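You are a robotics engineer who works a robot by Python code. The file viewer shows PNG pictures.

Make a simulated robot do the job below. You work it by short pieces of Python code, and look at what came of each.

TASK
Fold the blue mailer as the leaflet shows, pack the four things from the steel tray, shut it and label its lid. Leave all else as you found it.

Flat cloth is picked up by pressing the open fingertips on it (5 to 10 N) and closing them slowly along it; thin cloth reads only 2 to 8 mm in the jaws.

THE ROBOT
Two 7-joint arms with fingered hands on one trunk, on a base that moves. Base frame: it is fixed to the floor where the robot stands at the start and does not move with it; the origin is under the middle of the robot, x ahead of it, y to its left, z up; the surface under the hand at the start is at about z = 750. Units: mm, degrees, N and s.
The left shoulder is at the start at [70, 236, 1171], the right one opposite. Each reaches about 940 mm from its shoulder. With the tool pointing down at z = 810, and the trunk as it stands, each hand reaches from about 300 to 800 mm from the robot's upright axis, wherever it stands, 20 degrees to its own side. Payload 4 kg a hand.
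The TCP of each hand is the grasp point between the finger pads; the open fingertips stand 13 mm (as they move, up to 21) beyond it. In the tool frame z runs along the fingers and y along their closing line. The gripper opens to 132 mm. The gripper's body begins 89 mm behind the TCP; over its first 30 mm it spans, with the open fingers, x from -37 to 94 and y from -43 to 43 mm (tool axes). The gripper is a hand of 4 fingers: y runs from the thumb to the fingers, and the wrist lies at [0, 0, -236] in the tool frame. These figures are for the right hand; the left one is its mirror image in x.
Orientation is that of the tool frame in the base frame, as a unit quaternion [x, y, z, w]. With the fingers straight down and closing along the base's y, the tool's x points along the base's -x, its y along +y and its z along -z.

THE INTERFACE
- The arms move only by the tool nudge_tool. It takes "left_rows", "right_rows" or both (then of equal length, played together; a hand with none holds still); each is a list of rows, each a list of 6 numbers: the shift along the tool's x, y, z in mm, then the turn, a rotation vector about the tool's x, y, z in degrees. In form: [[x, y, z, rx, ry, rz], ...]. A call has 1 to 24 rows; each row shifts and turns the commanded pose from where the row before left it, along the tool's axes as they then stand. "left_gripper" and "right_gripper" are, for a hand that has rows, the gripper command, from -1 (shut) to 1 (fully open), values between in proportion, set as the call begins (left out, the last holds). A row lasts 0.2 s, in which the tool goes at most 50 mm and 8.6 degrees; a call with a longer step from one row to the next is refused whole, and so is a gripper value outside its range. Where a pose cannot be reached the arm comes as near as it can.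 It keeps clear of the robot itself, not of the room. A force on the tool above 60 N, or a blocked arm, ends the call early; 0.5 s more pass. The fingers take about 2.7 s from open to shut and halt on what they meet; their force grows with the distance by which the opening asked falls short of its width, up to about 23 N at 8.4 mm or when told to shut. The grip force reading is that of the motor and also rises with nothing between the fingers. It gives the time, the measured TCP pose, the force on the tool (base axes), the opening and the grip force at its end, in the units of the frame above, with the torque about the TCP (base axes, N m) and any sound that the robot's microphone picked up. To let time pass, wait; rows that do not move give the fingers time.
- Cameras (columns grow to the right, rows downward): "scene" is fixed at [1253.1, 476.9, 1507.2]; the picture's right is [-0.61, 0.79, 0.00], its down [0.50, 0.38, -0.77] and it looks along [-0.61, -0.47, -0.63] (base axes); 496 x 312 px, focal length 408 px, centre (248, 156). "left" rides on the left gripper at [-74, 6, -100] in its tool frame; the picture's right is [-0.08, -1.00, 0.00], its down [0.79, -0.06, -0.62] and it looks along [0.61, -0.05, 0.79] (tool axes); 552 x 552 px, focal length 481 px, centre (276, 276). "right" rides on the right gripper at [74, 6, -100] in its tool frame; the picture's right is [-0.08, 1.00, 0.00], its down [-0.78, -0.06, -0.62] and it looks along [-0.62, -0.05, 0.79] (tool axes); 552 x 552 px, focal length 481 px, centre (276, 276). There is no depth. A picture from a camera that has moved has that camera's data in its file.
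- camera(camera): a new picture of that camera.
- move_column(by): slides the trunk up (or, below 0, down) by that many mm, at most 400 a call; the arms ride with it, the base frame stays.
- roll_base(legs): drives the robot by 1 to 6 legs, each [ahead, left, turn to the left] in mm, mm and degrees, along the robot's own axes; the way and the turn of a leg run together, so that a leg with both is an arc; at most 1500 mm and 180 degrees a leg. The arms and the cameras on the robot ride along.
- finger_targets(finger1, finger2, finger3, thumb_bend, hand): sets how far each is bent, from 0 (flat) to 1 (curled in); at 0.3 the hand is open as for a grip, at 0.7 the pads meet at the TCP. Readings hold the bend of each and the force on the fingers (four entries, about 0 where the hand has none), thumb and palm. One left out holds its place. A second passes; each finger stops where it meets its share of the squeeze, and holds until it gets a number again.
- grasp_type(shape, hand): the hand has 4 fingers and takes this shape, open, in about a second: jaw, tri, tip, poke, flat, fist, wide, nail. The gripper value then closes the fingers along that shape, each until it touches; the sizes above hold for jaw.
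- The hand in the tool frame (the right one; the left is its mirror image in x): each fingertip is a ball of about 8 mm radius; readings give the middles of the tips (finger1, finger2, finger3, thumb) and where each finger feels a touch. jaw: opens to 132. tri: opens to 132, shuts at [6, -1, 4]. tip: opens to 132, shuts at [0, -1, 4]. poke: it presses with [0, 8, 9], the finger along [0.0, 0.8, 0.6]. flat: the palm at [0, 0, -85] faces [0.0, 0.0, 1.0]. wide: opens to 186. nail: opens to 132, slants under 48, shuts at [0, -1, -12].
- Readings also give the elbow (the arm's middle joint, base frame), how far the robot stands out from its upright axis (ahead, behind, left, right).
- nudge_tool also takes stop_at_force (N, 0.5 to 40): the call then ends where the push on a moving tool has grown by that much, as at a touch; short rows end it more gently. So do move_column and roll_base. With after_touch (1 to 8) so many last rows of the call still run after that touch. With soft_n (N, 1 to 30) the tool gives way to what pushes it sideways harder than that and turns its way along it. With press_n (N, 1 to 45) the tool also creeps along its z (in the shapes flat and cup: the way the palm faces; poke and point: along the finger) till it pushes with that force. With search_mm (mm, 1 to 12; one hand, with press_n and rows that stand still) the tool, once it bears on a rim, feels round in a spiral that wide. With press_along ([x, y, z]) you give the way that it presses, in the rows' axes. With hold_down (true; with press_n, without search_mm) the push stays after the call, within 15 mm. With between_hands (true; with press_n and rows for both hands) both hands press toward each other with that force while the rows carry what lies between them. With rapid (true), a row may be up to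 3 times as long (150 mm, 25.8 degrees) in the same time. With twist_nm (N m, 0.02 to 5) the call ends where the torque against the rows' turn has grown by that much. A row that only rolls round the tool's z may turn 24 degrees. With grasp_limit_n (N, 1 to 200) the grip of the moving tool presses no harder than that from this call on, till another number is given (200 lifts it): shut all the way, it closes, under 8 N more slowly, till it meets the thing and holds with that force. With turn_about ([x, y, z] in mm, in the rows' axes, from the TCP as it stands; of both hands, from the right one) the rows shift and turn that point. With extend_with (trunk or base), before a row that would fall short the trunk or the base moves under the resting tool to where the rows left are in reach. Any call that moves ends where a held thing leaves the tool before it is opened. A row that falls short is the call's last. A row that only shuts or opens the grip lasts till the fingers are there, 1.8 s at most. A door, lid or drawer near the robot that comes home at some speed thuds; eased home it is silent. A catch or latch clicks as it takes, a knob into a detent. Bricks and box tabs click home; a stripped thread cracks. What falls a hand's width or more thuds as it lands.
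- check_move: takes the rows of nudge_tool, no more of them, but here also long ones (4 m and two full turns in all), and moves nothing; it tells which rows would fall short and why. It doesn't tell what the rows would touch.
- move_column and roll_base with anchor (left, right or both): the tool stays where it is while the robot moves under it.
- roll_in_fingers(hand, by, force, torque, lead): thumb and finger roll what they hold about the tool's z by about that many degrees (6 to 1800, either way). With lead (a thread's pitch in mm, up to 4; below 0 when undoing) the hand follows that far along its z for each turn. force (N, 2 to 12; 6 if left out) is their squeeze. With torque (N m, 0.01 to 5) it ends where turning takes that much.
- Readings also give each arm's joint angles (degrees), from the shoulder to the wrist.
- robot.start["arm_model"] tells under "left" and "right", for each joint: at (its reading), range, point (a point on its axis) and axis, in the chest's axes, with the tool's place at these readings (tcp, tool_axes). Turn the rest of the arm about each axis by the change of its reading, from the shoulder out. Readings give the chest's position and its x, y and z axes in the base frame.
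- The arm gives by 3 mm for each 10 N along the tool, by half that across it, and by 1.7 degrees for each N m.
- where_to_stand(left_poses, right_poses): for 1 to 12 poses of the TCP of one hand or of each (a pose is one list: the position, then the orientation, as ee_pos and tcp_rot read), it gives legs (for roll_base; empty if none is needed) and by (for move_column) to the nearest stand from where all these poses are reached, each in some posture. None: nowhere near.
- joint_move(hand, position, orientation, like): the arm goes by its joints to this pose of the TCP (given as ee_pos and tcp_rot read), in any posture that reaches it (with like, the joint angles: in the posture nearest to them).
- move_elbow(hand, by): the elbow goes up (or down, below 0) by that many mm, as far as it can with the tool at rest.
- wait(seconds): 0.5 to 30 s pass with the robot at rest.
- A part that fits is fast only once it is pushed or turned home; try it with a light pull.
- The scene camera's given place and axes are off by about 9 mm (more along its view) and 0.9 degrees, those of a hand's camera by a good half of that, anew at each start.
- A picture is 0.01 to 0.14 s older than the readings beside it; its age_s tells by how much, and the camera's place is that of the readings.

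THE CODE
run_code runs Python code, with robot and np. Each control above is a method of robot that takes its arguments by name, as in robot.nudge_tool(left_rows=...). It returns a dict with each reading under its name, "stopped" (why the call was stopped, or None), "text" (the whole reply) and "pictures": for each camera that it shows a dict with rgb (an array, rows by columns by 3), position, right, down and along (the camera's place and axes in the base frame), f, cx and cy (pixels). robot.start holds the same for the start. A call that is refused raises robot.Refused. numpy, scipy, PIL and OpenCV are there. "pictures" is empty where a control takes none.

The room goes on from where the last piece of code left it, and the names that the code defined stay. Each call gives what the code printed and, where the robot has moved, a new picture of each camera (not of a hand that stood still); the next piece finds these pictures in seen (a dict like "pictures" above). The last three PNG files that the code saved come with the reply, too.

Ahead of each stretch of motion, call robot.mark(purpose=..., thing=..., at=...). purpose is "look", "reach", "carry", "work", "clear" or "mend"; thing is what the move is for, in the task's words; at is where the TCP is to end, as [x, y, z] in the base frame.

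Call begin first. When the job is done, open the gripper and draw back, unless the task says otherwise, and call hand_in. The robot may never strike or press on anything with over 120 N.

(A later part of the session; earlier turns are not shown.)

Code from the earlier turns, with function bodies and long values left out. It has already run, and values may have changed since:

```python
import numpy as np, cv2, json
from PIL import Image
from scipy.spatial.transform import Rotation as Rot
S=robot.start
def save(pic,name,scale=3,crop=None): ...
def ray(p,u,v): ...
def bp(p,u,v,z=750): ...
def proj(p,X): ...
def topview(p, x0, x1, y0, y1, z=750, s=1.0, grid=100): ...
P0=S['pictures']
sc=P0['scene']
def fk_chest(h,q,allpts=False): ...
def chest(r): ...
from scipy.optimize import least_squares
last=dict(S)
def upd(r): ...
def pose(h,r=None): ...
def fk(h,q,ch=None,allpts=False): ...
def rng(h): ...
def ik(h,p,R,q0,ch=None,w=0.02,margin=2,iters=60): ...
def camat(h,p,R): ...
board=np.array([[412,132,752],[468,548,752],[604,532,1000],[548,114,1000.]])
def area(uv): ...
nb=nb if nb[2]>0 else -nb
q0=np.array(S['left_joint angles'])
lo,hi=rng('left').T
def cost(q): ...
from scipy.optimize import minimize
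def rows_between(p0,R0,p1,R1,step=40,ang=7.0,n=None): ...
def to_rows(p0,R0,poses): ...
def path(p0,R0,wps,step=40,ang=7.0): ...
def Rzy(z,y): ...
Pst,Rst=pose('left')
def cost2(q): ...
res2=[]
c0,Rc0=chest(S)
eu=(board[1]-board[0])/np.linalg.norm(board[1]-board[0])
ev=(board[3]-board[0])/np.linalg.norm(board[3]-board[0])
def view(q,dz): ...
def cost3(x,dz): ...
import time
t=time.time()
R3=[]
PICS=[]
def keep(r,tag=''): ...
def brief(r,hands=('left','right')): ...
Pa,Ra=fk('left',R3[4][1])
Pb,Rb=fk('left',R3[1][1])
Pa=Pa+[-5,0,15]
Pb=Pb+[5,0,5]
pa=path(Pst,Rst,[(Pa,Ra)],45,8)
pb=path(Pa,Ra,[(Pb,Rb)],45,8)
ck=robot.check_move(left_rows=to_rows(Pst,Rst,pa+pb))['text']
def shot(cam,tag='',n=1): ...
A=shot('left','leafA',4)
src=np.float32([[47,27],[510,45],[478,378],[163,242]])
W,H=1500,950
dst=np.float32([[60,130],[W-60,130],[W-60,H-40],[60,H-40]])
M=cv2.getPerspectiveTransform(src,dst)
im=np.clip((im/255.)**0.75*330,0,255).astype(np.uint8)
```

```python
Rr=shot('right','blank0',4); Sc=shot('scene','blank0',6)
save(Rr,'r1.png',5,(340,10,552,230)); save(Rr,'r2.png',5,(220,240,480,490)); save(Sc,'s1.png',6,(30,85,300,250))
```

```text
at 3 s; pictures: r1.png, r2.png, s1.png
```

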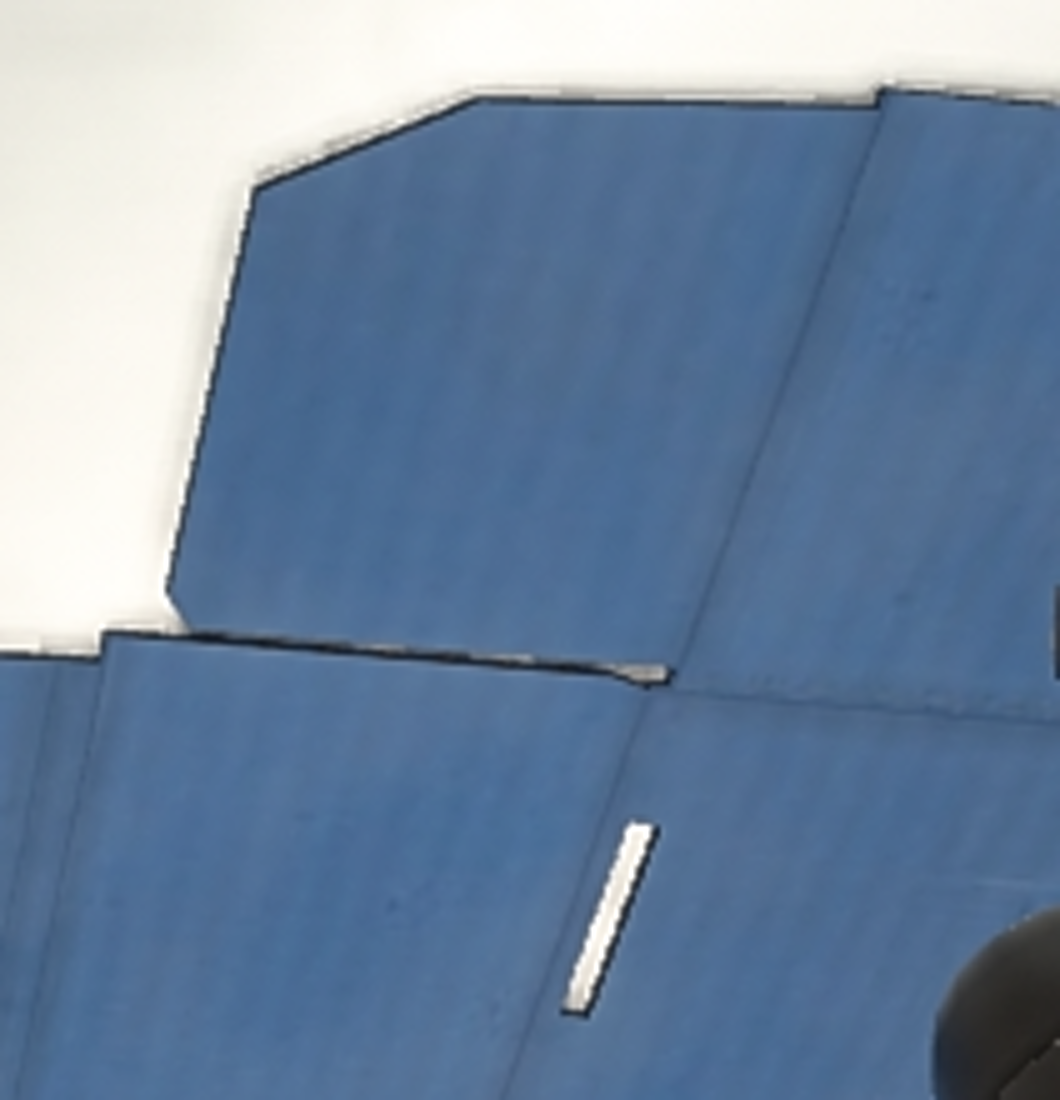

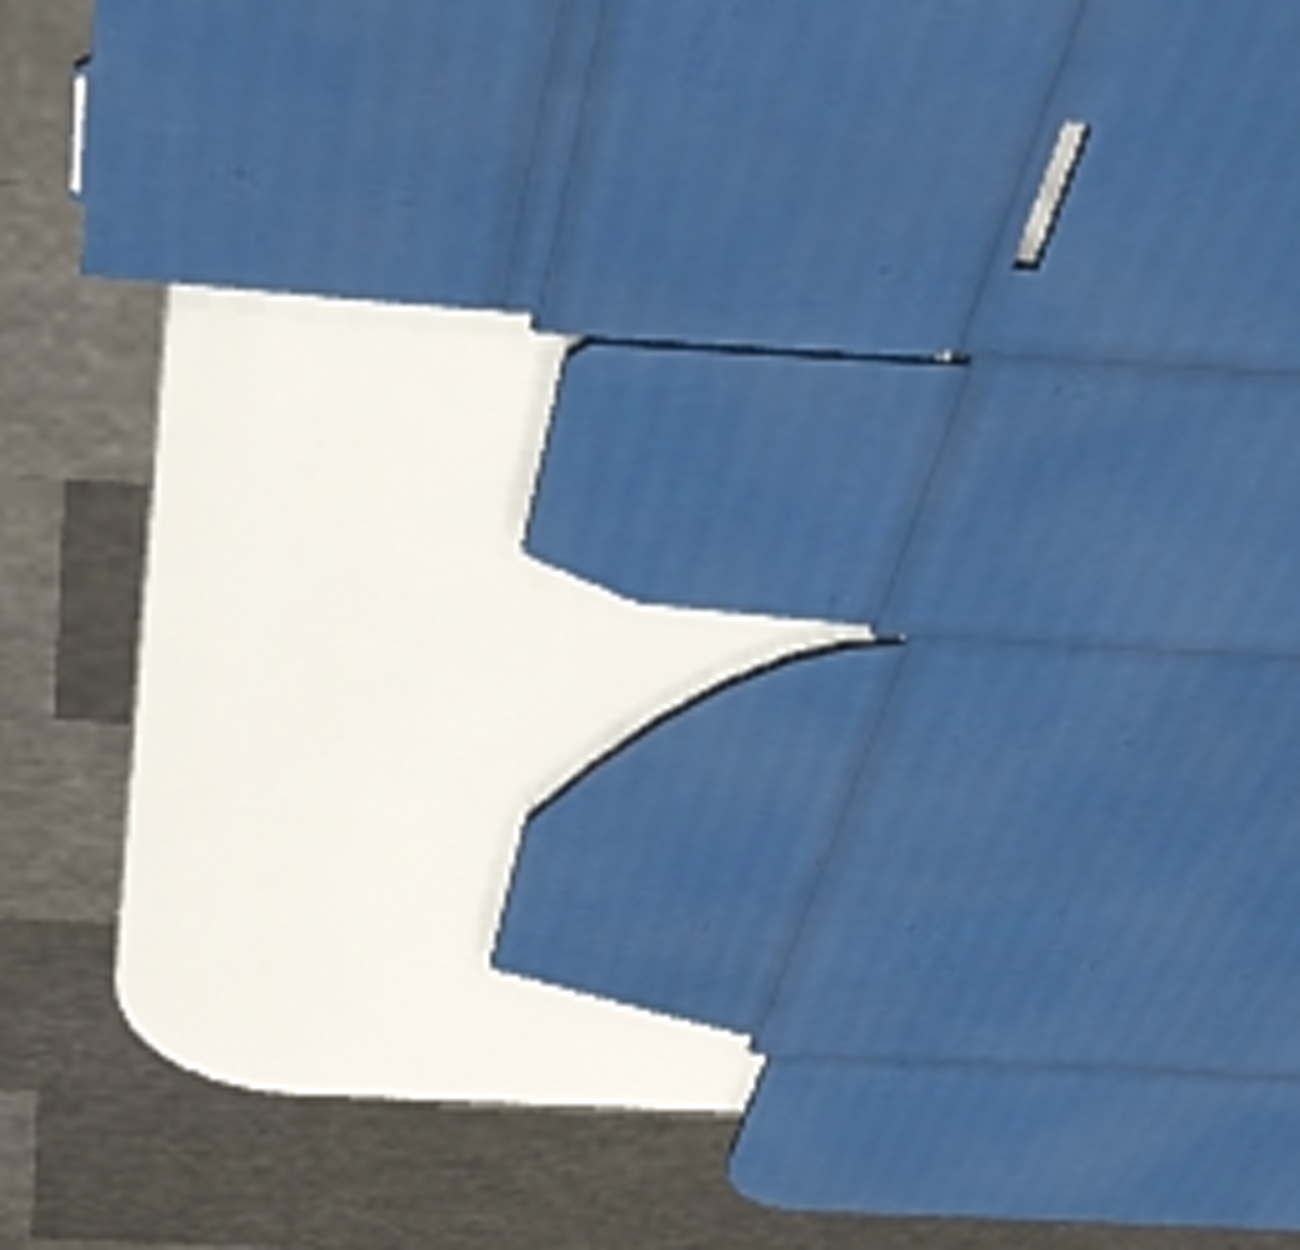

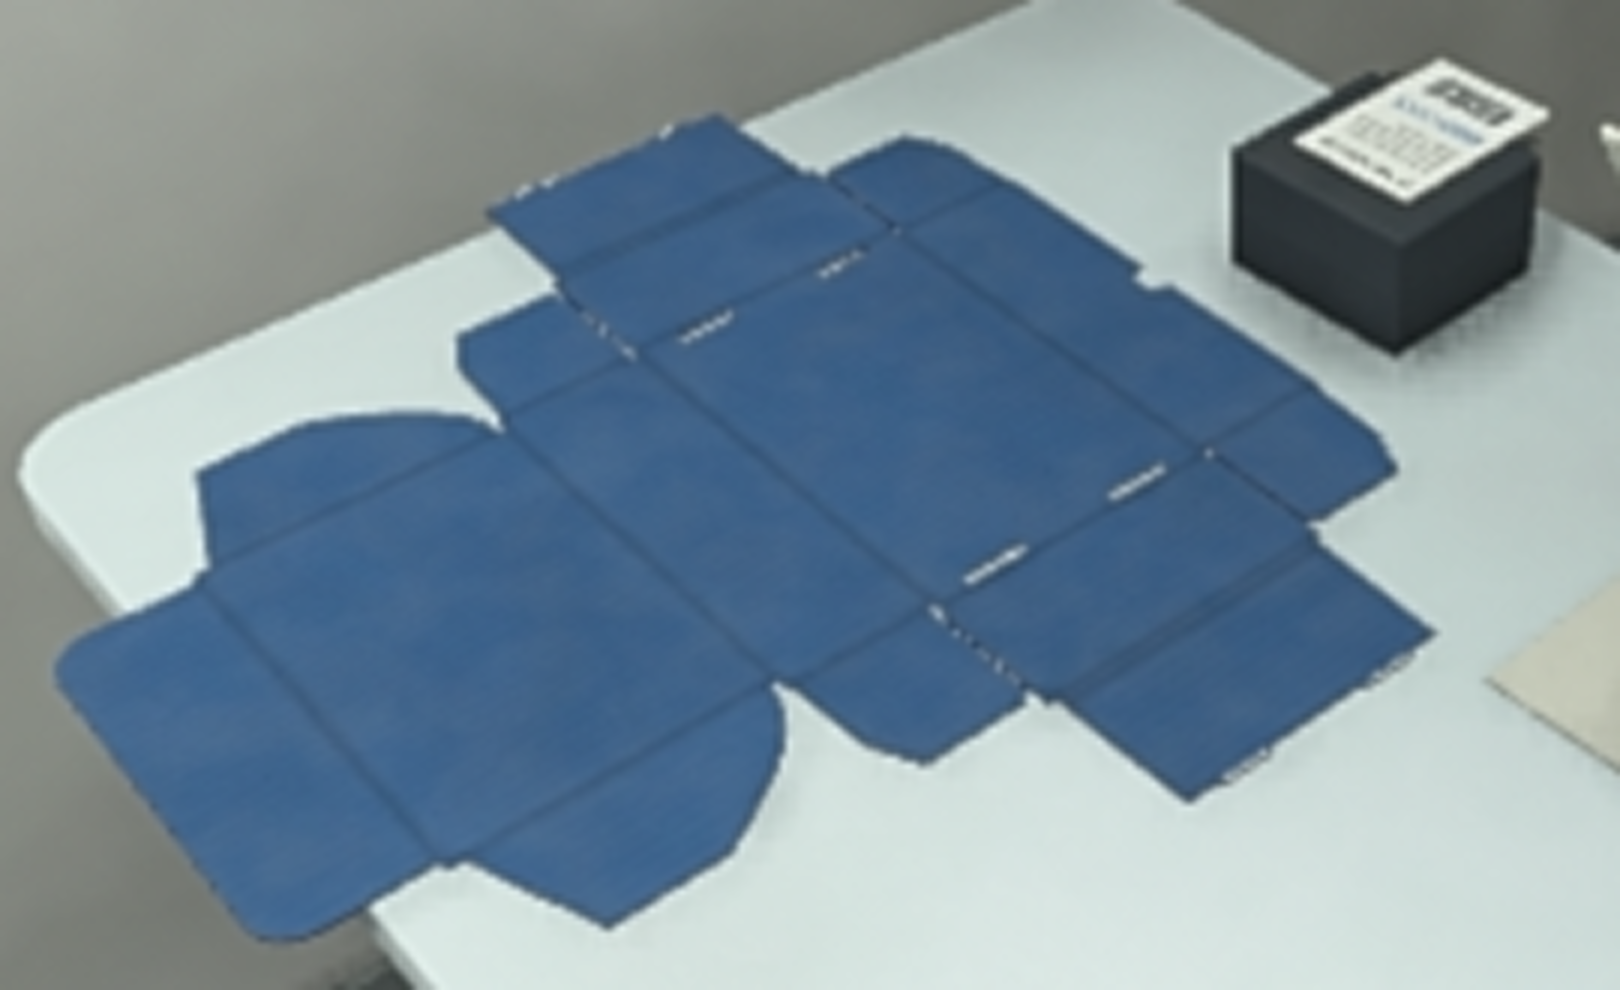

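```python
def Rx(a): return Rot.from_euler('x',a,degrees=True).as_matrix()
def Ry(a): return Rot.from_euler('y',a,degrees=True).as_matrix()
def Rz(a): return Rot.from_euler('z',a,degrees=True).as_matrix()
G=dict(a=122,b=80,H=77,af=119,Le=70,ec=45,eh=58,Hs=77,s=7,Hi=74,bi=76,al=114,Ll=152,Lw=68,w1=60,w2=115,Lt=72,
       x=605,y=-222,z=751.5,yaw=-9,F=3,B=3,R=3,L=3,R1=0,L1=0,R2=3,L2=3,eFR=3,eFL=3,eBR=3,eBL=3,lid=0,wR=3,wL=3,tuck=0)
def boxframe(g):
    # box axes: u right, v away, w up
    Rb=Rz(g['yaw'])@np.array([[0,1,0],[-1,0,0],[0,0,1.]]) ; return np.array([g['x'],g['y'],g['z']]),Rb
def frames(g):
    """each panel: (origin, e1 along hinge, e2 outward, n inner normal) in box axes"""
    def hinge(o,e1,e2,n,ang):
        c,s=np.cos(np.radians(ang)),np.sin(np.radians(ang)); return (np.array(o,float),np.array(e1,float),c*np.array(e2)+s*np.array(n),-s*np.array(e2)+c*np.array(n))
    U,V,Wv=np.eye(3); f={'base':(np.zeros(3),U,V,Wv)}
    f['F']=hinge(-g['b']*V,U,-V,Wv,g['F']); f['B']=hinge(g['b']*V,U,V,Wv,g['B'])
    for sd,sg in(('R',1),('L',-1)):
        f[sd]=hinge(sg*g['a']*U,V,sg*U,Wv,g[sd]); o,e1,e2,n=f[sd]
        f[sd+'1']=hinge(o+e2*g['Hs'],e1,e2,n,g[sd+'1']); o,e1,e2,n=f[sd+'1']
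        f[sd+'2']=hinge(o+e2*g['s'],e1,e2,n,g[sd+'2'])
        for w in 'FB':
            o,e1,e2,n=f[w]; f['e'+w+sd]=hinge(o+sg*g['af']*e1,e2,sg*e1,n,g['e'+w+sd])
    o,e1,e2,n=f['B']; f['lid']=hinge(o+e2*g['H'],e1,e2,n,g['lid']); o,e1,e2,n=f['lid']
    f['tuck']=hinge(o+e2*g['Ll'],e1,e2,n,g['tuck'])
    f['wR']=hinge(o+g['al']*e1,e2,e1,n,g['wR']); f['wL']=hinge(o-g['al']*e1,e2,-e1,n,g['wL'])
    return f
def pt(g,f,pan,s1,s2,h=0,world=True):
    o,e1,e2,n=f[pan]; p=o+e1*s1+e2*s2+n*h
    if not world: return p
    O,Rb=boxframe(g); return O+Rb@p
r1=lambda u,v:(340+u/5,10+v/5); r2=lambda u,v:(220+u/5,240+v/5); s1=lambda u,v:(30+u/6,85+v/6)
obsR=[('base','a','-b',r1(648,688)),('F','af','0',r1(670,689)),('F','af','H',r1(882,95)),('eFR','H-2','ec',r1(480,103)),('eFR','eh','Le',r1(257,192)),
('R','-b','Hs',r1(106,640)),('R2','-bi','0',r1(55,662)),('R2','-bi','Hi',(244.5,138)),('R2','bi','Hi',r2(83,273)),('R','b','Hs',r2(531,328)),('R2','bi','0',r2(502,313)),('base','a','b',r2(958,352)),
('eBR','eh','Le',r2(525,550)),('eBR','H-2','ec',r2(637,602)),('B','af','H',r2(873,637)),('lid','al','0',r2(905,638)),('wR','w1','Lw',r2(528,822)),('wR','w2','Lw',r2(492,967)),('lid','al','Ll',r2(750,1053))]
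obsS=[('base','a','-b',s1(893,230)),('base','a','b',s1(637,355)),('base','-a','-b',s1(1212,452)),('base','-a','b',s1(938,608)),('F','af','H',s1(1003,183)),('F','-af','H',s1(1308,380)),
('eFR','H-2','ec',s1(955,150)),('eFR','eh','Le',s1(907,136)),('eFL','H-2','ec',s1(1378,432)),('eFL','eh','Le',s1(1397,468)),
('R','-b','Hs',s1(812,172)),('R','b','Hs',s1(553,285)),('R2','-bi','Hi',s1(718,114)),('R2','bi','Hi',s1(487,211)),
('L','-b','Hs',s1(1310,527)),('L','b','Hs',s1(1048,703)),('L2','-bi','Hi',s1(1437,633)),('L2','bi','Hi',s1(1189,803)),
('B','af','H',s1(500,418)),('B','-af','H',s1(790,685)),('eBR','eh','Le',s1(459,338)),('eBR','H-2','ec',s1(460,372)),('eBL','eh','Le',s1(925,766)),('eBL','H-2','ec',s1(868,745)),
('lid','al','Ll',s1(200,582)),('lid','-al','Ll',s1(450,866)),('wR','w2','Lw',s1(197,472)),('wR','w1','Lw',s1(310,422)),('wL','w2','Lw',s1(608,930)),('wL','w1','Lw',s1(733,850))]
def adj(p,d):
    q=dict(p); Rm=Rot.from_rotvec(np.radians(d[3:6])).as_matrix()
    q['position']=p['position']+d[:3]
    for k in('right','down','along'): q[k]=Rm@p[k]
    return q
keys=[k for k in G if k not in('Lt','tuck','R1','L1','z')]
def resid(x):
    g=dict(G); g.update(zip(keys,x)); f=frames(g); dS=x[len(keys):len(keys)+6]; dR=x[len(keys)+6:]
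    out=[]
    for obs,cam,sg in((obsR,adj(Rr,dR),0.5),(obsS,adj(Sc,dS),0.5)):
        for pan,e1,e2,uv in obs: out+=list((proj(cam,pt(g,f,pan,eval(e1,{},g),eval(e2,{},g)))-uv)/sg)
    out+=list(dS/[9,9,9,.7,.7,.7])+list(dR/[3,3,3,.35,.35,.35])+[(g[k]-G[k])/10 for k in keys if k not in 'x y yaw'.split()]
    return np.array(out)
o=least_squares(resid,np.r_[[G[k] for k in keys],np.zeros(12)])
cov=np.linalg.inv(o.jac.T@o.jac)
print({k:(round(v,1),round(e,1)) for k,v,e in zip(keys,o.x.tolist(),np.sqrt(np.diag(cov)).tolist())}); print(o.x[-12:].round(2).tolist(),np.sqrt(np.mean(o.fun**2)))
g0=dict(G); g0.update(zip(keys,o.x)); dS0=o.x[-12:-6]; dR0=o.x[-6:]
f=frames(g0)
for n,a in dict(F=('F',0,g0['H']),eFR=('eFR',g0['eh'],g0['Le']),eFL=('eFL',g0['eh'],g0['Le']),R2=('R2',0,g0['Hi']),L2=('L2',0,g0['Hi']),B=('B',0,g0['H']),lid=('lid',0,g0['Ll']),wL=('wL',100,g0['Lw']),wR=('wR',100,g0['Lw']),eBL=('eBL',g0['eh'],g0['Le'])).items(): print(n,pt(g0,f,*a))
```

```text
{'a': (124.3, 1.1), 'b': (79.3, 0.5), 'H': (75.4, 0.5), 'af': (121.1, 1.0), 'Le': (74.3, 0.6), 'ec': (49.6, 0.5), 'eh': (60.1, 0.5), 'Hs': (78.1, 0.6), 's': (6.3, 0.4), 'Hi': (75.3, 0.6), 'bi': (74.2, 0.5), 'al': (114.7, 1.1), 'Ll': (156.2, 1.2), 'Lw': (67.2, 0.7), 'w1': (69.2, 0.9), 'w2': (125.9, 1.1), 'x': (609.4, 3.3), 'y': (-227.4, 3.5), 'yaw': (-9.3, 0.3), 'F': (-0.0, 0.7), 'B': (1.2, 0.6), 'R': (0.2, 0.5), 'L': (0.2, 1.2), 'R2': (0.6, 0.7), 'L2': (-2.3, 2.3), 'eFR': (2.6, 1.0), 'eFL': (0.1, 1.6), 'eBR': (-2.2, 0.6), 'eBL': (-2.9, 1.5), 'lid': (-2.0, 0.6), 'wR': (-0.1, 0.7), 'wL': (-1.7, 1.5)}
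[-3.57, 2.38, -0.72, 0.86, 0.62, -0.42, 0.4, -0.27, -1.82, -0.44, -0.62, -0.04] 1.1531927219578746
F [ 456.8 -202.3  751.5]
eFR [ 440.2 -397.6  754.9]
eFL [503.7 -12.  751.7]
R2 [ 563.3 -507.8  752.9]
L2 [655.6  52.8 748.8]
B [ 762.1 -252.6  753.1]
lid [ 916.1 -277.9  750.7]
wL [890.2 -89.4 749.6]
wR [ 831.2 -448.2  751.4]
eBL [778.7 -57.4 748.9]
at 3 s; pictures: none, as the robot has not moved
```

```python
L0=P0['left']
yw=np.radians(-9.2); Mv=np.array([np.cos(yw),np.sin(yw),0]); Lv=np.array([-np.sin(yw),np.cos(yw),0])
ml=lambda p:np.array([p@Mv,p@Lv,p[2]])
print('wall R',[ml(bp(Rr,u/2,v/2,0)) for u,v in((372,0),(385,600),(394,990))],'far wall',ml(bp(Rr,700/2,1000/2,0)))
print('wall L',[ml(bp(L0,u/2,v/2,0)) for u,v in((870,630),(722,850))])
print('table right edge',[ml(bp(Rr,u/2,v/2,750)) for u,v in((551,0),(533,268),(488,870))],'far',ml(bp(Rr,600/2,918/2,750)))
print('table near edge',[ml(bp(L0,u/2,v/2,750)) for u,v in((0,347),(830,522))])
for z in (0,30,200,300): print(z,'foot',[ml(bp(L0,u/2,v/2,z)) for u,v in((832,548),(868,548))],'base',[bp(L0,u/2,v/2,z) for u,v in((290,412),(300,480),(420,570),(765,522),(672,580))],'col',[bp(L0,u/2,v/2,z) for u,v in((422,480),(678,495))])
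print('far foot',ml(bp(sc,400/3,890/3,20)))
print('A trolley',[ml(bp(A,u,v,z)) for u,v,z in((236,472,20),(143,474,500),(90,420,500))],'base in A',bp(A,465,518,250))
print('table edge in A',ml(bp(A,40,238,750)),ml(bp(A,460,512,750)),ml(bp(A,3,185,750)),ml(bp(A,60,72,750)))
im=(np.clip((L0['rgb']/255.)**0.55,0,1)*255).astype(np.uint8); save(im,'l1.png',3,(100,150,552,552))
im=(np.clip((A['rgb']/255.)**0.6,0,1)*255).astype(np.uint8); save(im,'l2.png',2)
save(Sc,'s2.png',5,(260,0,496,200))
```

```text
wall R [array([ 595., -558.,    0.]), array([1374.6, -563.4,    0. ]), array([2511.3, -570.1,    0. ])] far wall [2503.3  110.     0. ]
wall L [array([-348.8, -558.1,    0. ]), array([-909. , -532.5,    0. ])]
table right edge [array([ 474.4, -393.8,  750. ]), array([ 557.1, -393.3,  750. ]), array([ 919.5, -393.8,  750. ])] far [ 964.6 -323.   750. ]
table near edge [array([293.7, 255.9, 750. ]), array([291.7, -30.2, 750. ])]
0 foot [array([-221.2, -442.2,    0. ]), array([-209.7, -489.8,    0. ])] base [array([-132.9,  314.6,    0. ]), array([-232.9,  310.7,    0. ]), array([-371.1,  157.7,    0. ]), array([-252.8, -300.9,    0. ]), array([-362., -193.,    0.])] col [array([-220.8,  154. ,    0. ]), array([-218.5, -178.5,    0. ])]
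30 foot [array([-201.1, -425.9,   30. ]), array([-189.9, -472.1,   30. ])] base [array([-115.1,  306.6,   30. ]), array([-212.1,  302.9,   30. ]), array([-346.3,  154.3,   30. ]), array([-231.5, -291. ,   30. ]), array([-337.4, -186.2,   30. ])] col [array([-200.3,  150.7,   30. ]), array([-198.1, -172.2,   30. ])]
200 foot [array([ -87.4, -333.8,  200. ]), array([ -78.1, -372.2,  200. ])] base [array([-13.8, 261.5, 200. ]), array([-94.3, 258.4, 200. ]), array([-205.8,  135. ,  200. ]), array([-110.4, -234.8,  200. ]), array([-198.4, -147.7,  200. ])] col [array([-84.5, 132. , 200. ]), array([ -82.7, -136.1,  200. ])]
300 foot [array([ -20.4, -279.6,  300. ]), array([ -12.3, -313.4,  300. ])] base [array([ 45.8, 234.9, 300. ]), array([-25.1, 232.2, 300. ]), array([-123.1,  123.6,  300. ]), array([ -39.2, -201.7,  300. ]), array([-116.6, -125.1,  300. ])] col [array([-16.4, 121. , 300. ]), array([ -14.9, -114.9,  300. ])]
far foot [ 867.6 -315.2   20. ]
A trolley [array([-104.6,  786.2,   20. ]), array([-12.1, 688.3, 500. ]), array([ -7.9, 871.6, 500. ])] base in A [211.3 192.2 250. ]
table edge in A [299.5 892.4 750. ] [290.8 182.1 750. ] [ 346.9 1083.6  750. ] [ 582.9 1080.4  750. ]
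at 3 s; pictures: l1.png, l2.png, s2.png
```

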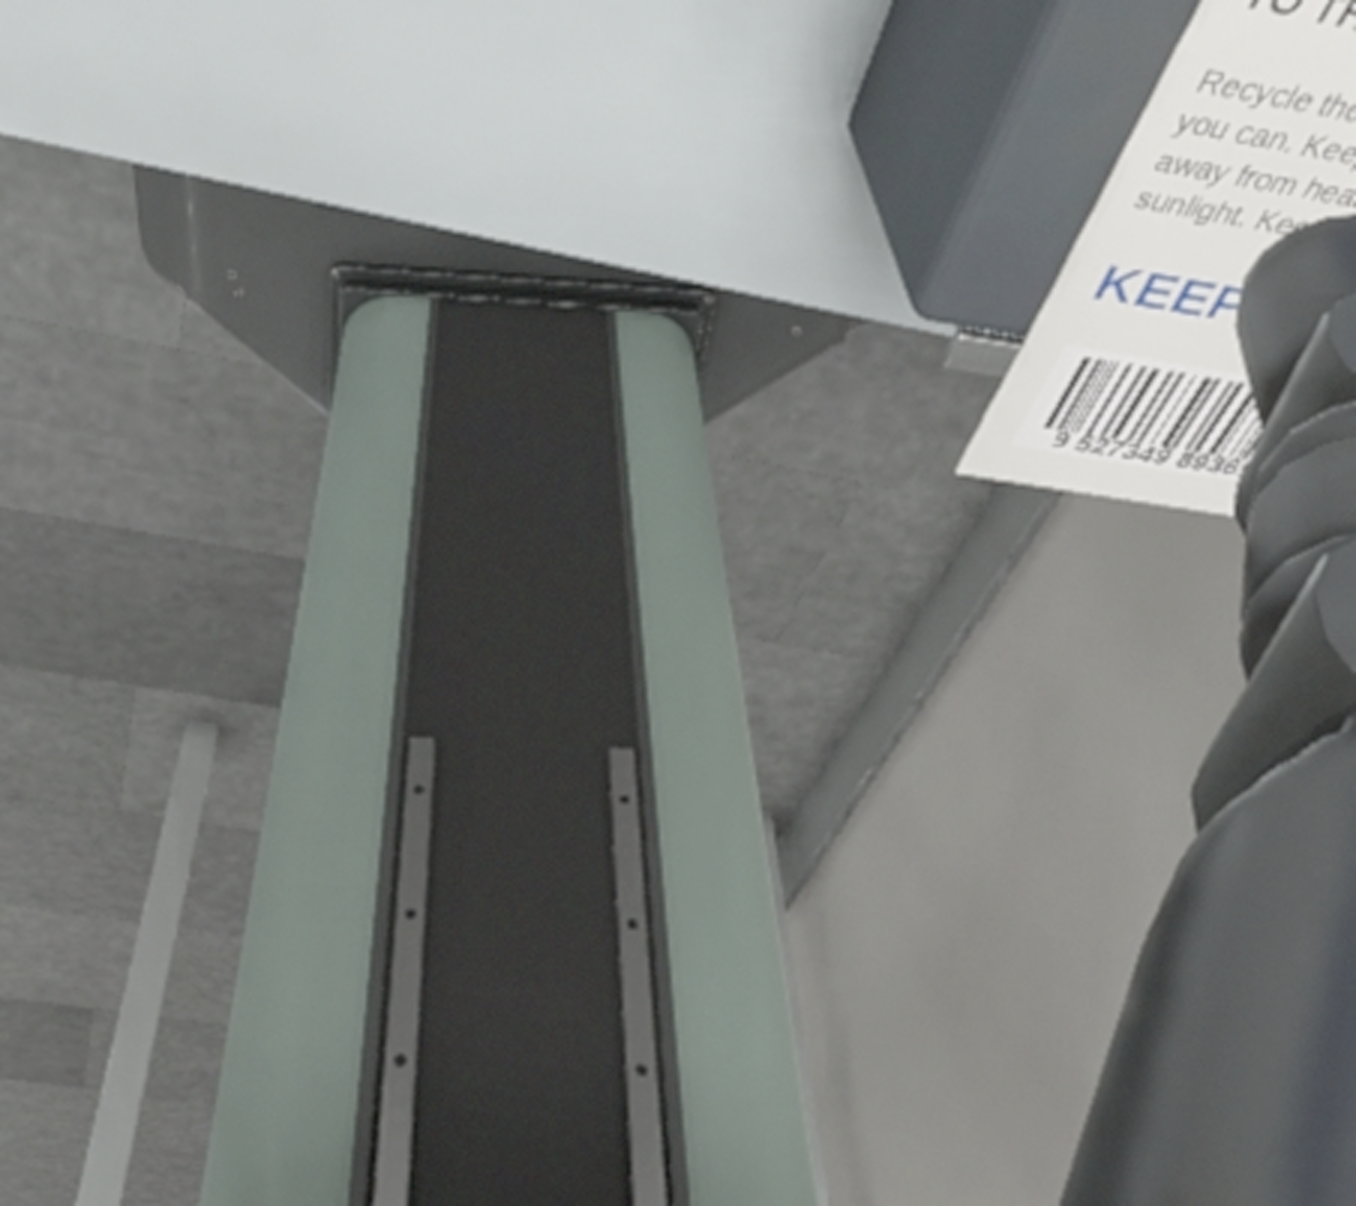

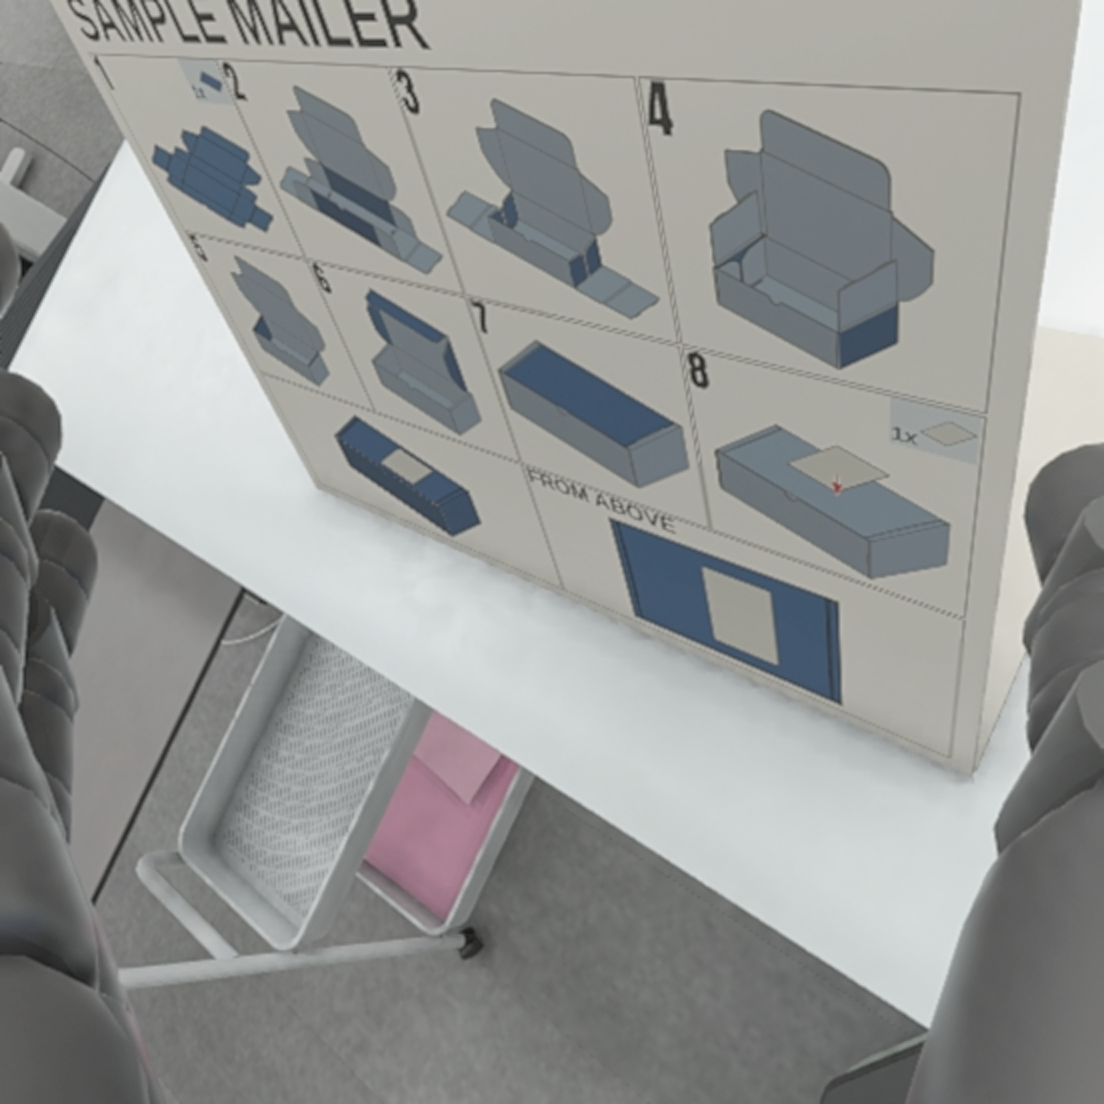

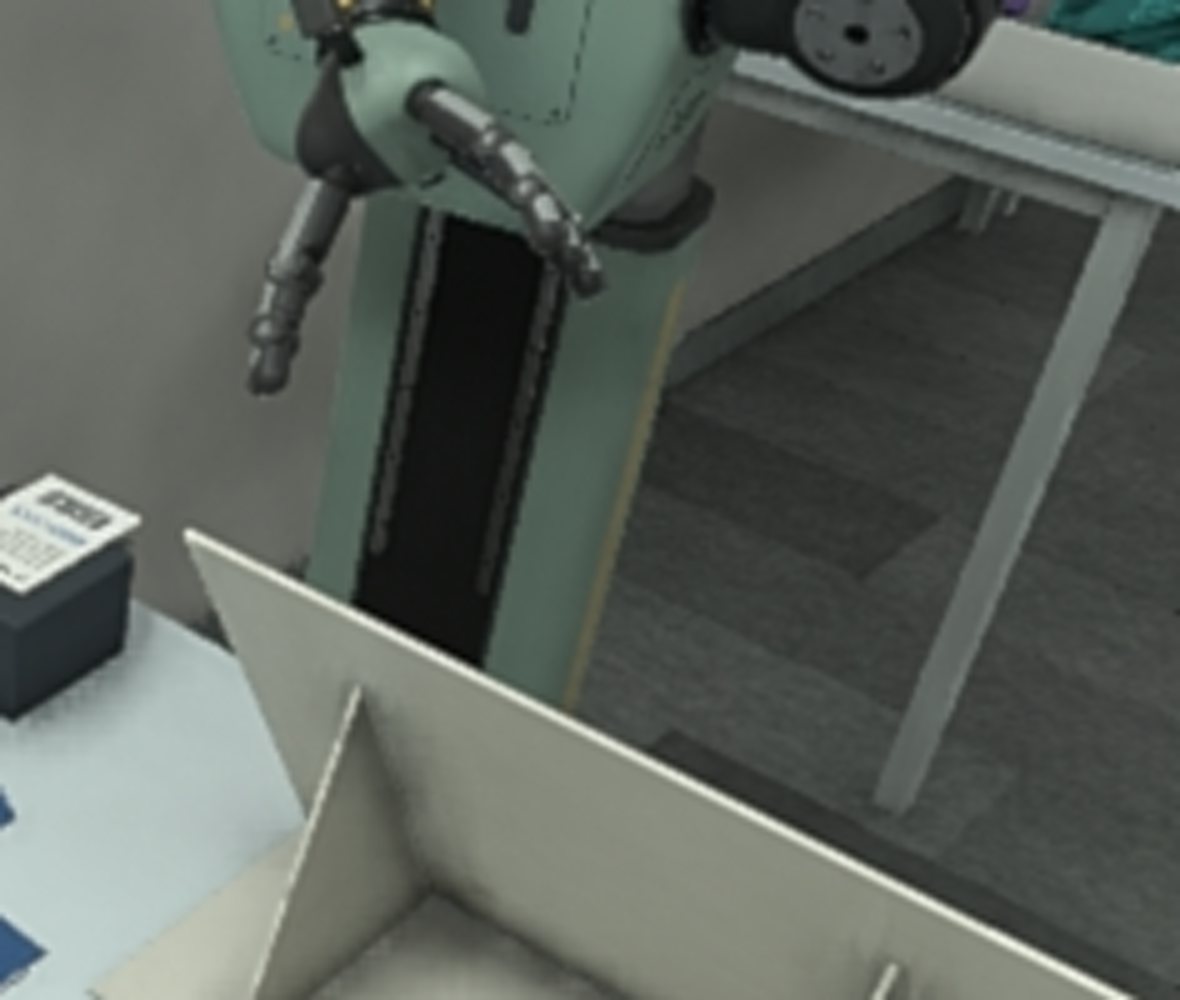

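```python
ScA=adj(Sc,dS0)
def tri(obs):
    Am=np.zeros((3,3)); b=np.zeros(3)
    for p,u,v in obs:
        d=ray(p,u,v); Mx=np.eye(3)-np.outer(d,d); Am+=Mx; b+=Mx@p['position']
    X=np.linalg.solve(Am,b); return X,[np.round(proj(p,X)-[u,v],1).tolist() for p,u,v in obs]
for n,uv in dict(b1=(835,596),b2=(1295,905),b3=(1405,743),blk1=(790,431),blk2=(707,385),blk3=(855,389),tray=(955,900)).items(): print(n,ml(bp(ScA,uv[0]/3,uv[1]/3)))
for z in (980,1000,1020,1040): print(z,ml(bp(ScA,893/3,320/3,z)),ml(bp(ScA,1468/3,605/3,z)))
print('A corners',ml(bp(A,972/2,778/2)),ml(bp(A,315/2,487/2)))
print('label corners',tri([(L0,1030/2,243/2),(ScA,30+1405/6,85+200/6)]),tri([(L0,837/2,614/2),(ScA,30+1550/6,85+112/6)]))
robot.mark(purpose='reach',thing='mailer front wall',at=[450,-260,760])
r=upd(robot.grasp_type(shape='nail',hand='right')); print(r['text'])
```

```text
b1 [570.1 195.5 750. ]
b2 [555.8 612.6 750. ]
b3 [362.1 605.1 750. ]
blk1 [431.6   4.5 750. ]
blk2 [ 439.7 -111.4  750. ]
blk3 [328.4  -0.2 750. ]
tray [723.6 450.1 750. ]
980 [487.3 161.2 980. ] [471.5 607.2 980. ]
1000 [ 512.7  180.6 1000. ] [ 497.5  609.7 1000. ]
1020 [ 538.1  200.1 1020. ] [ 523.5  612.2 1020. ]
1040 [ 563.6  219.5 1040. ] [ 549.6  614.7 1040. ]
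A corners [386.7 201.6 750. ] [375.5 632.5 750. ]
label corners (array([417.2, -68.9, 833.6]), [[9.5, -0.6], [1.1, 0.6]]) (array([328.1, -44.9, 851.9]), [[3.9, -1.6], [0.7, 0.0]])
clock: 3.6
left_ee_pos: [420.6, 142.5, 1078.1]
left_tcp_rot: [0.002, 0.86, 0.324, 0.394]
left_contact_force: [-1.0, 0.3, 0.3]
left_wrist_torque: [-0.03, 0.0, 0.01]
left_grip_width: 131.7
left_grasp_force: 0.1
left_shape: jaw
left_bend: [0.3, 0.3, 0.3, 0.3]
left_finger forces: [0.0, 0.0, 0.1, 0.1, 0.0, 0.0]
left_fingertips: [[-22.6, 74.2, 5.0], [-0.4, 74.8, 4.8], [22.6, 74.1, 4.8], [-1.4, -75.6, 3.8]]
left_joint angles: [154.9, -12.6, -111.3, 140.5, -84.4, 17.8, -50.1]
left_elbow: [223.6, 128.4, 1468.0]
right_ee_pos: [432.1, -466.1, 978.4]
right_tcp_rot: [0.001, 1.0, 0.001, 0.0]
right_contact_force: [0.7, -0.1, 0.4]
right_wrist_torque: [-0.04, 0.03, -0.02]
right_grip_width: 131.9
right_grasp_force: 0.0
right_shape: nail
right_bend: [0.02, 0.3, 0.02, 0.25]
right_finger forces: [0.1, 0.0, 0.0, 0.2, 0.0, 0.1]
right_fingertips: [[22.9, 101.3, -11.1], [-0.5, 74.2, 5.3], [-23.5, 100.9, -11.1], [-0.1, -75.8, 3.4]]
right_joint angles: [-12.5, 133.8, -0.7, 112.9, -56.1, 32.3, 37.8]
right_elbow: [152.6, -486.8, 1397.1]
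trunk travel left (down, up): [-650.0, 290.0]
robot x, y, heading: [-0.6, -2.6, -0.2]
stands out: [487.0, 288.0, 302.0, 569.0]
chest position: [2.8, -2.6, 1169.7]
chest axes: [[1.0, 0.0, -0.0023], [0.0, 1.0, 0.0019], [0.0023, -0.0019, 1.0]]
at 4 s; pictures: scene
```

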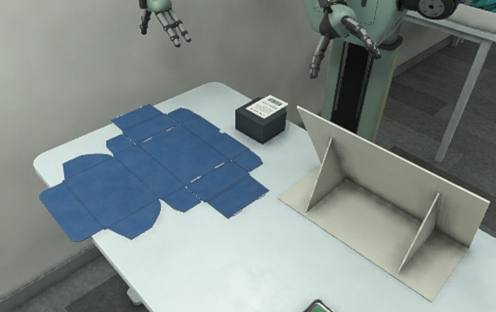

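```python
g=dict(g0); 
for k in 'F B R L R2 L2 eFR eFL eBR eBL lid wR wL'.split(): g[k]=0.
def Bp(u,v,w):
    O,Rb=boxframe(g); return O+Rb@np.array([u,v,w],float)
def Bd(u,v,w): return boxframe(g)[1]@np.array([u,v,w],float)
def toB(p):
    O,Rb=boxframe(g); return (np.asarray(p,float)-O)@Rb
def BR(z,y): return Rzy(Bd(*z),Bd(*y))
sd=lambda a:np.sin(np.radians(a)); cd=lambda a:np.cos(np.radians(a))
def chest_at(m,l,hd,dz): return (m*Mv+l*Lv+[0,0,1171+dz],Rz(hd))
def ik_all(h,p,R,ch,n=25,seed=0):
    rs=np.random.RandomState(seed); lo,hi=rng(h).T; out=[]
    for i in range(n):
        q,e=ik(h,p,R,lo+(hi-lo)*(0.15+0.7*rs.rand(7)),ch)
        if e<1: out.append(q)
    return out
def marg(h,q):
    lo,hi=rng(h).T; return np.minimum(q-lo,hi-q).min()
tests={'front':('right',Bp(85,-130,15),BR((0,sd(15),-cd(15)),(0,1,0))),
'front2':('right',Bp(85,-25,75),BR((0,sd(15),-cd(15)),(0,1,0))),
'holdA':('left',Bp(-40,10,12),BR((sd(20),0,-cd(20)),(-1,0,0))),
'holdB':('left',Bp(-40,10,12),BR((0,sd(20),-cd(20)),(0,-1,0))),
'lidS':('right',Bp(100,345,5),BR((-0.35,0.35,-0.87),(-1,0,0)))}
for st in [(100,0,-9,0),(150,0,-9,0),(150,0,0,0),(200,0,0,0),(200,0,-9,50)]:
    ch=chest_at(*st); print('stand',st)
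    for n,(h,p,R) in tests.items():
        sol=ik_all(h,p,R,ch,14)
        if not sol: print('   ',n,'none'); continue
        q=max(sol,key=lambda q:marg(h,q)); print('   ',n,len(sol),round(marg(h,q)),q.round(),'elbow',ml(fk(h,q,ch,True)[2][3]).round())
```

```text
stand (100, 0, -9, 0)
    front 6 6 [  -9.   14.  -15.  134.   20. -109.    1.] elbow [ 145. -311.  832.]
    front2 3 10 [ 109.   43. -123.  118.  -61.  -11.  162.] elbow [ 432. -448. 1246.]
    holdA 13 16 [  75.    9.  -87.   73.  -68.   -4. -120.] elbow [ 502.  260. 1084.]
    holdB 12 13 [  87.   -5. -106.   79.  -71.  -20.   -6.] elbow [ 509.  180. 1143.]
    lidS none
stand (150, 0, -9, 0)
    front 4 2 [ -19.  -19.   11.  142.  -33. -107.   12.] elbow [ 140. -125.  849.]
    front2 3 4 [ 109.   46. -123.  128.  -64.  -15.  168.] elbow [ 470. -463. 1243.]
    holdA 13 14 [  72.   12.  -85.   85.  -70.  -10. -113.] elbow [ 546.  282. 1069.]
    holdB 8 13 [  90.   -6. -111.   90.  -71.  -20.    5.] elbow [ 559.  175. 1162.]
    lidS none
stand (150, 0, 0, 0)
    front none
    front2 4 2 [-64. 122.  49. 135. -64. -18. 170.] elbow [ 488. -468. 1244.]
    holdA 7 18 [  96.   -5. -121.   81.  -40.   14.  -97.] elbow [ 526.  243. 1191.]
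    holdB 11 9 [  23.  -14.  -48.   89.  -25. -100. -115.] elbow [344. 165. 875.]
    lidS 10 33 [ 54.  10.  31.  35. -26. -72. -87.] elbow [ 552. -252.  996.]
stand (200, 0, 0, 0)
    front none
    front2 none
    holdA 14 23 [  91.    0. -112.   91.  -48.    3.  -98.] elbow [ 575.  273. 1164.]
    holdB 8 11 [  20.   -9.  -56.   98.  -15. -104. -118.] elbow [370. 184. 859.]
    lidS 13 29 [ 44.   6.  37.  54. -45. -81. -73.] elbow [ 567. -232.  944.]
stand (200, 0, -9, 50)
    front 5 3 [-16.  40. -42. 141.  57. -94.  -1.] elbow [ 213. -442.  947.]
    front2 6 5 [ -10.   -6.    1.  135.  -13. -110.    9.] elbow [ 241. -202.  875.]
    holdA 12 17 [  65.   14.  -86.   91.  -67.  -18. -112.] elbow [ 578.  293. 1076.]
    holdB 8 15 [  15.   -4.  -46.   98.  -37. -100.  -98.] elbow [379. 191. 895.]
    lidS 10 25 [ 53.   7.  16.  27. -36. -60. -75.] elbow [ 562. -283. 1041.]
at 4 s; pictures: none, as the robot has not moved
```

```python
def ik_ns(h,p,R,q0,ch=None,ns=3):
    lo,hi=rng(h).T; q,e=ik(h,p,R,q0,ch,margin=0.5)
    for k in range(ns):
        if e>1: break
        P,RT,pts,axs=fk(h,q,ch,True); J=np.vstack([np.cross(axs,P-pts).T,200*axs.T])
        n=np.linalg.svd(J)[2][-1]
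        gr=np.exp(-(q-lo)/10)-np.exp(-(hi-q)/10)
        s=np.clip(12*(gr@n),-2,2)
        if abs(s)<0.1: break
        q2,e2=ik(h,p,R,q+s*n,ch,margin=0.5)
        if e2<1: q,e=q2,e2
    return q,e
def seg_pts(a,b,n=12): return a+(b-a)*np.linspace(0,1,n)[:,None]
def clear_arm(h,q,ch=None):
    P,R,pts,axs=fk(h,q,ch,True)
    sgn=1 if h=='right' else -1
    X=np.vstack([seg_pts(pts[1],pts[3]),seg_pts(pts[3],pts[5]),seg_pts(pts[5],P-R[:,2]*95,5),[P+R@[sgn*70,0,-112]]])
    rad=np.r_[[62]*12,np.linspace(58,45,12),[45]*5,28]
    Q=np.stack([X@Mv,X@Lv,X[:,2]],1)
    wall=(Q[:,1]+560-rad).min()
    a=np.array([380,750.]); b=np.array([535,1025.]); d=Q[:,[0,2]]-a; t=np.clip(d@(b-a)/((b-a)@(b-a)),0,1)
    dd=np.linalg.norm(d-t[:,None]*(b-a),axis=1); dl=np.maximum(0,np.maximum(198-Q[:,1],Q[:,1]-635))
    stand=(np.hypot(dd,dl)-rad).min()
    lo_=np.array([300,-112,750.]); hi_=np.array([442,5,845.])
    disp=(np.linalg.norm(np.maximum(0,np.maximum(lo_-Q,Q-hi_)),axis=1)-rad).min()
    tab=(Q[:,2]-750-rad).min()
    return np.array([wall,stand,disp,tab])
def track(h,poses,q,ch=None):
    Qs=[];E=[];C=[]
    for p,R in poses:
        q,e=ik_ns(h,p,R,q,ch); Qs.append(q);E.append(e);C.append(clear_arm(h,q,ch))
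    return np.array(Qs),np.array(E),np.array(C)
def rep(h,wps,ch,q=None,name=''):
    q=np.array(last[h+'_joint angles']) if q is None else q
    p,R=fk(h,q,ch); Qs,E,C=track(h,path(p,R,wps),q,ch)
    print('   ',name,h[0],'n',len(E),'err',E.max().round(),E[-1].round(),'marg',round(min(marg(h,q) for q in Qs)),round(marg(h,Qs[-1])),'q',Qs[-1].round(),'clear',C.min(0).round(),'elb',ml(fk(h,Qs[-1],ch,True)[2][3]).round())
    return Qs[-1]
for st in [(130,0,-5,0),(130,0,-5,130),(170,0,-5,130),(170,0,-5,220),(200,0,0,130)]:
    ch=chest_at(*st); print('stand',st)
    q=rep('right',[tests['front'][1:]],ch,name='front'); q=rep('right',[tests['front2'][1:]],ch,q,'front2')
    rep('right',[tests['lidS'][1:]],ch,q,'lid')
    for n in('holdA','holdB'): rep('left',[(tests[n][1]+[0,0,150],tests[n][2]),tests[n][1:]],ch,name=n)
```

```text
stand (130, 0, -5, 0)
    front r n 14 err 8.0 8.0 marg 0 0 q [-66. 135.  31. 141. -44. -32. 172.] clear [-21. 320.  33.  63.] elb [ 476. -443. 1255.]
    front2 r n 4 err 0.0 0.0 marg 0 3 q [-58. 137.  39. 128. -52. -12. 169.] clear [ 54. 320.  58.  78.] elb [ 468. -433. 1293.]
    lid r n 14 err 133.0 133.0 marg 0 0 q [-66. 146.  26.  81. -13.   9.  61.] clear [ 67. 331. 153.  83.] elb [ 508. -388. 1270.]
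    holdA l n 15 err 0.0 0.0 marg 7 23 q [  96.    0. -122.   82.  -39.   14.  -97.] clear [460.  57. 161.  58.] elb [ 527.  242. 1194.]
    holdB l n 19 err 0.0 0.0 marg 5 8 q [  99.  -15. -122.   84.  -59.   -8.    6.] clear [428. 100. 122.  58.] elb [ 514.  152. 1205.]
stand (130, 0, -5, 130)
    front r n 14 err 78.0 78.0 marg 0 0 q [-66. 146.  10. 130. -16. -24. 161.] clear [-22. 348. 103. 128.] elb [ 505. -394. 1396.]
    front2 r n 3 err 31.0 31.0 marg 0 0 q [-66. 146.  18. 120. -21. -18. 161.] clear [105. 341. 122. 136.] elb [ 507. -391. 1398.]
    lid r n 14 err 224.0 224.0 marg 0 0 q [-66. 146.  21.  88. -11.   2.  62.] clear [105. 351. 172. 144.] elb [ 507. -390. 1399.]
    holdA l n 15 err 0.0 0.0 marg 7 19 q [  79.   -4. -124.   65.  -36.   10. -109.] clear [460.  75. 161.  58.] elb [ 517.  217. 1219.]
    holdB l n 19 err 0.0 0.0 marg 4 8 q [  76.  -15. -122.   67.  -56.  -21.  -10.] clear [428. 112. 122.  58.] elb [ 503.  151. 1209.]
stand (170, 0, -5, 130)
    front r n 14 err 81.0 81.0 marg 0 0 q [-66. 146.   9. 134. -16. -27. 161.] clear [-29. 349. 109. 131.] elb [ 545. -395. 1396.]
    front2 r n 3 err 28.0 28.0 marg 0 0 q [-66. 146.  16. 126. -21. -23. 163.] clear [104. 340. 127. 137.] elb [ 546. -392. 1398.]
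    lid r n 14 err 201.0 201.0 marg 0 0 q [-66. 146.  20.  90. -11.   2.  62.] clear [104. 349. 173. 139.] elb [ 547. -390. 1399.]
    holdA l n 15 err 0.0 0.0 marg 7 22 q [  80.   -1. -125.   75.  -35.    4. -105.] clear [460.  81. 161.  58.] elb [ 559.  233. 1223.]
    holdB l n 19 err 0.0 0.0 marg 3 9 q [  77.  -14. -123.   75.  -58.  -25.   -3.] clear [428. 113. 122.  58.] elb [ 544.  153. 1211.]
stand (170, 0, -5, 220)
    front r n 14 err 160.0 160.0 marg 0 0 q [-66. 146.   5. 129. -11. -20. 157.] clear [-27. 370. 186. 207.] elb [ 544. -397. 1485.]
    front2 r n 4 err 103.0 103.0 marg 0 0 q [-66. 146.  12. 122. -16. -17. 159.] clear [101. 360. 198. 211.] elb [ 546. -394. 1487.]
    lid r n 14 err 273.0 273.0 marg 0 0 q [-66. 146.  17.  93. -11.  -0.  62.] clear [103. 369. 235. 218.] elb [ 547. -391. 1488.]
    holdA l n 16 err 0.0 0.0 marg 6 18 q [  66.   -5. -125.   57.  -33.    5. -116.] clear [460.  89. 161.  58.] elb [ 530.  206. 1238.]
    holdB l n 19 err 0.0 0.0 marg 2 8 q [  62.  -15. -122.   58.  -49.  -30.  -20.] clear [428. 120. 122.  58.] elb [ 509.  148. 1221.]
stand (200, 0, 0, 130)
    front r n 15 err 106.0 106.0 marg 0 0 q [-66. 120.   3. 137. -14. -44. 140.] clear [-24. 357. 109. 123.] elb [ 520. -490. 1346.]
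    front2 r n 3 err 17.0 17.0 marg 0 0 q [-66. 146.  10. 131. -18. -31. 167.] clear [131. 333. 137. 130.] elb [ 608. -360. 1396.]
    lid r n 14 err 161.0 161.0 marg 0 0 q [-66. 146.  12.  90.  -6.   2.  66.] clear [136. 341. 167. 125.] elb [ 609. -359. 1397.]
    holdA l n 15 err 0.0 0.0 marg 6 17 q [  79.   -6. -124.   77.  -36.    2. -105.] clear [460.  80. 161.  58.] elb [ 567.  238. 1219.]
    holdB l n 19 err 0.0 0.0 marg 2 5 q [  74.  -18. -120.   75.  -60.  -28.   -4.] clear [428. 102. 122.  58.] elb [ 550.  162. 1198.]
at 4 s; pictures: none, as the robot has not moved
```

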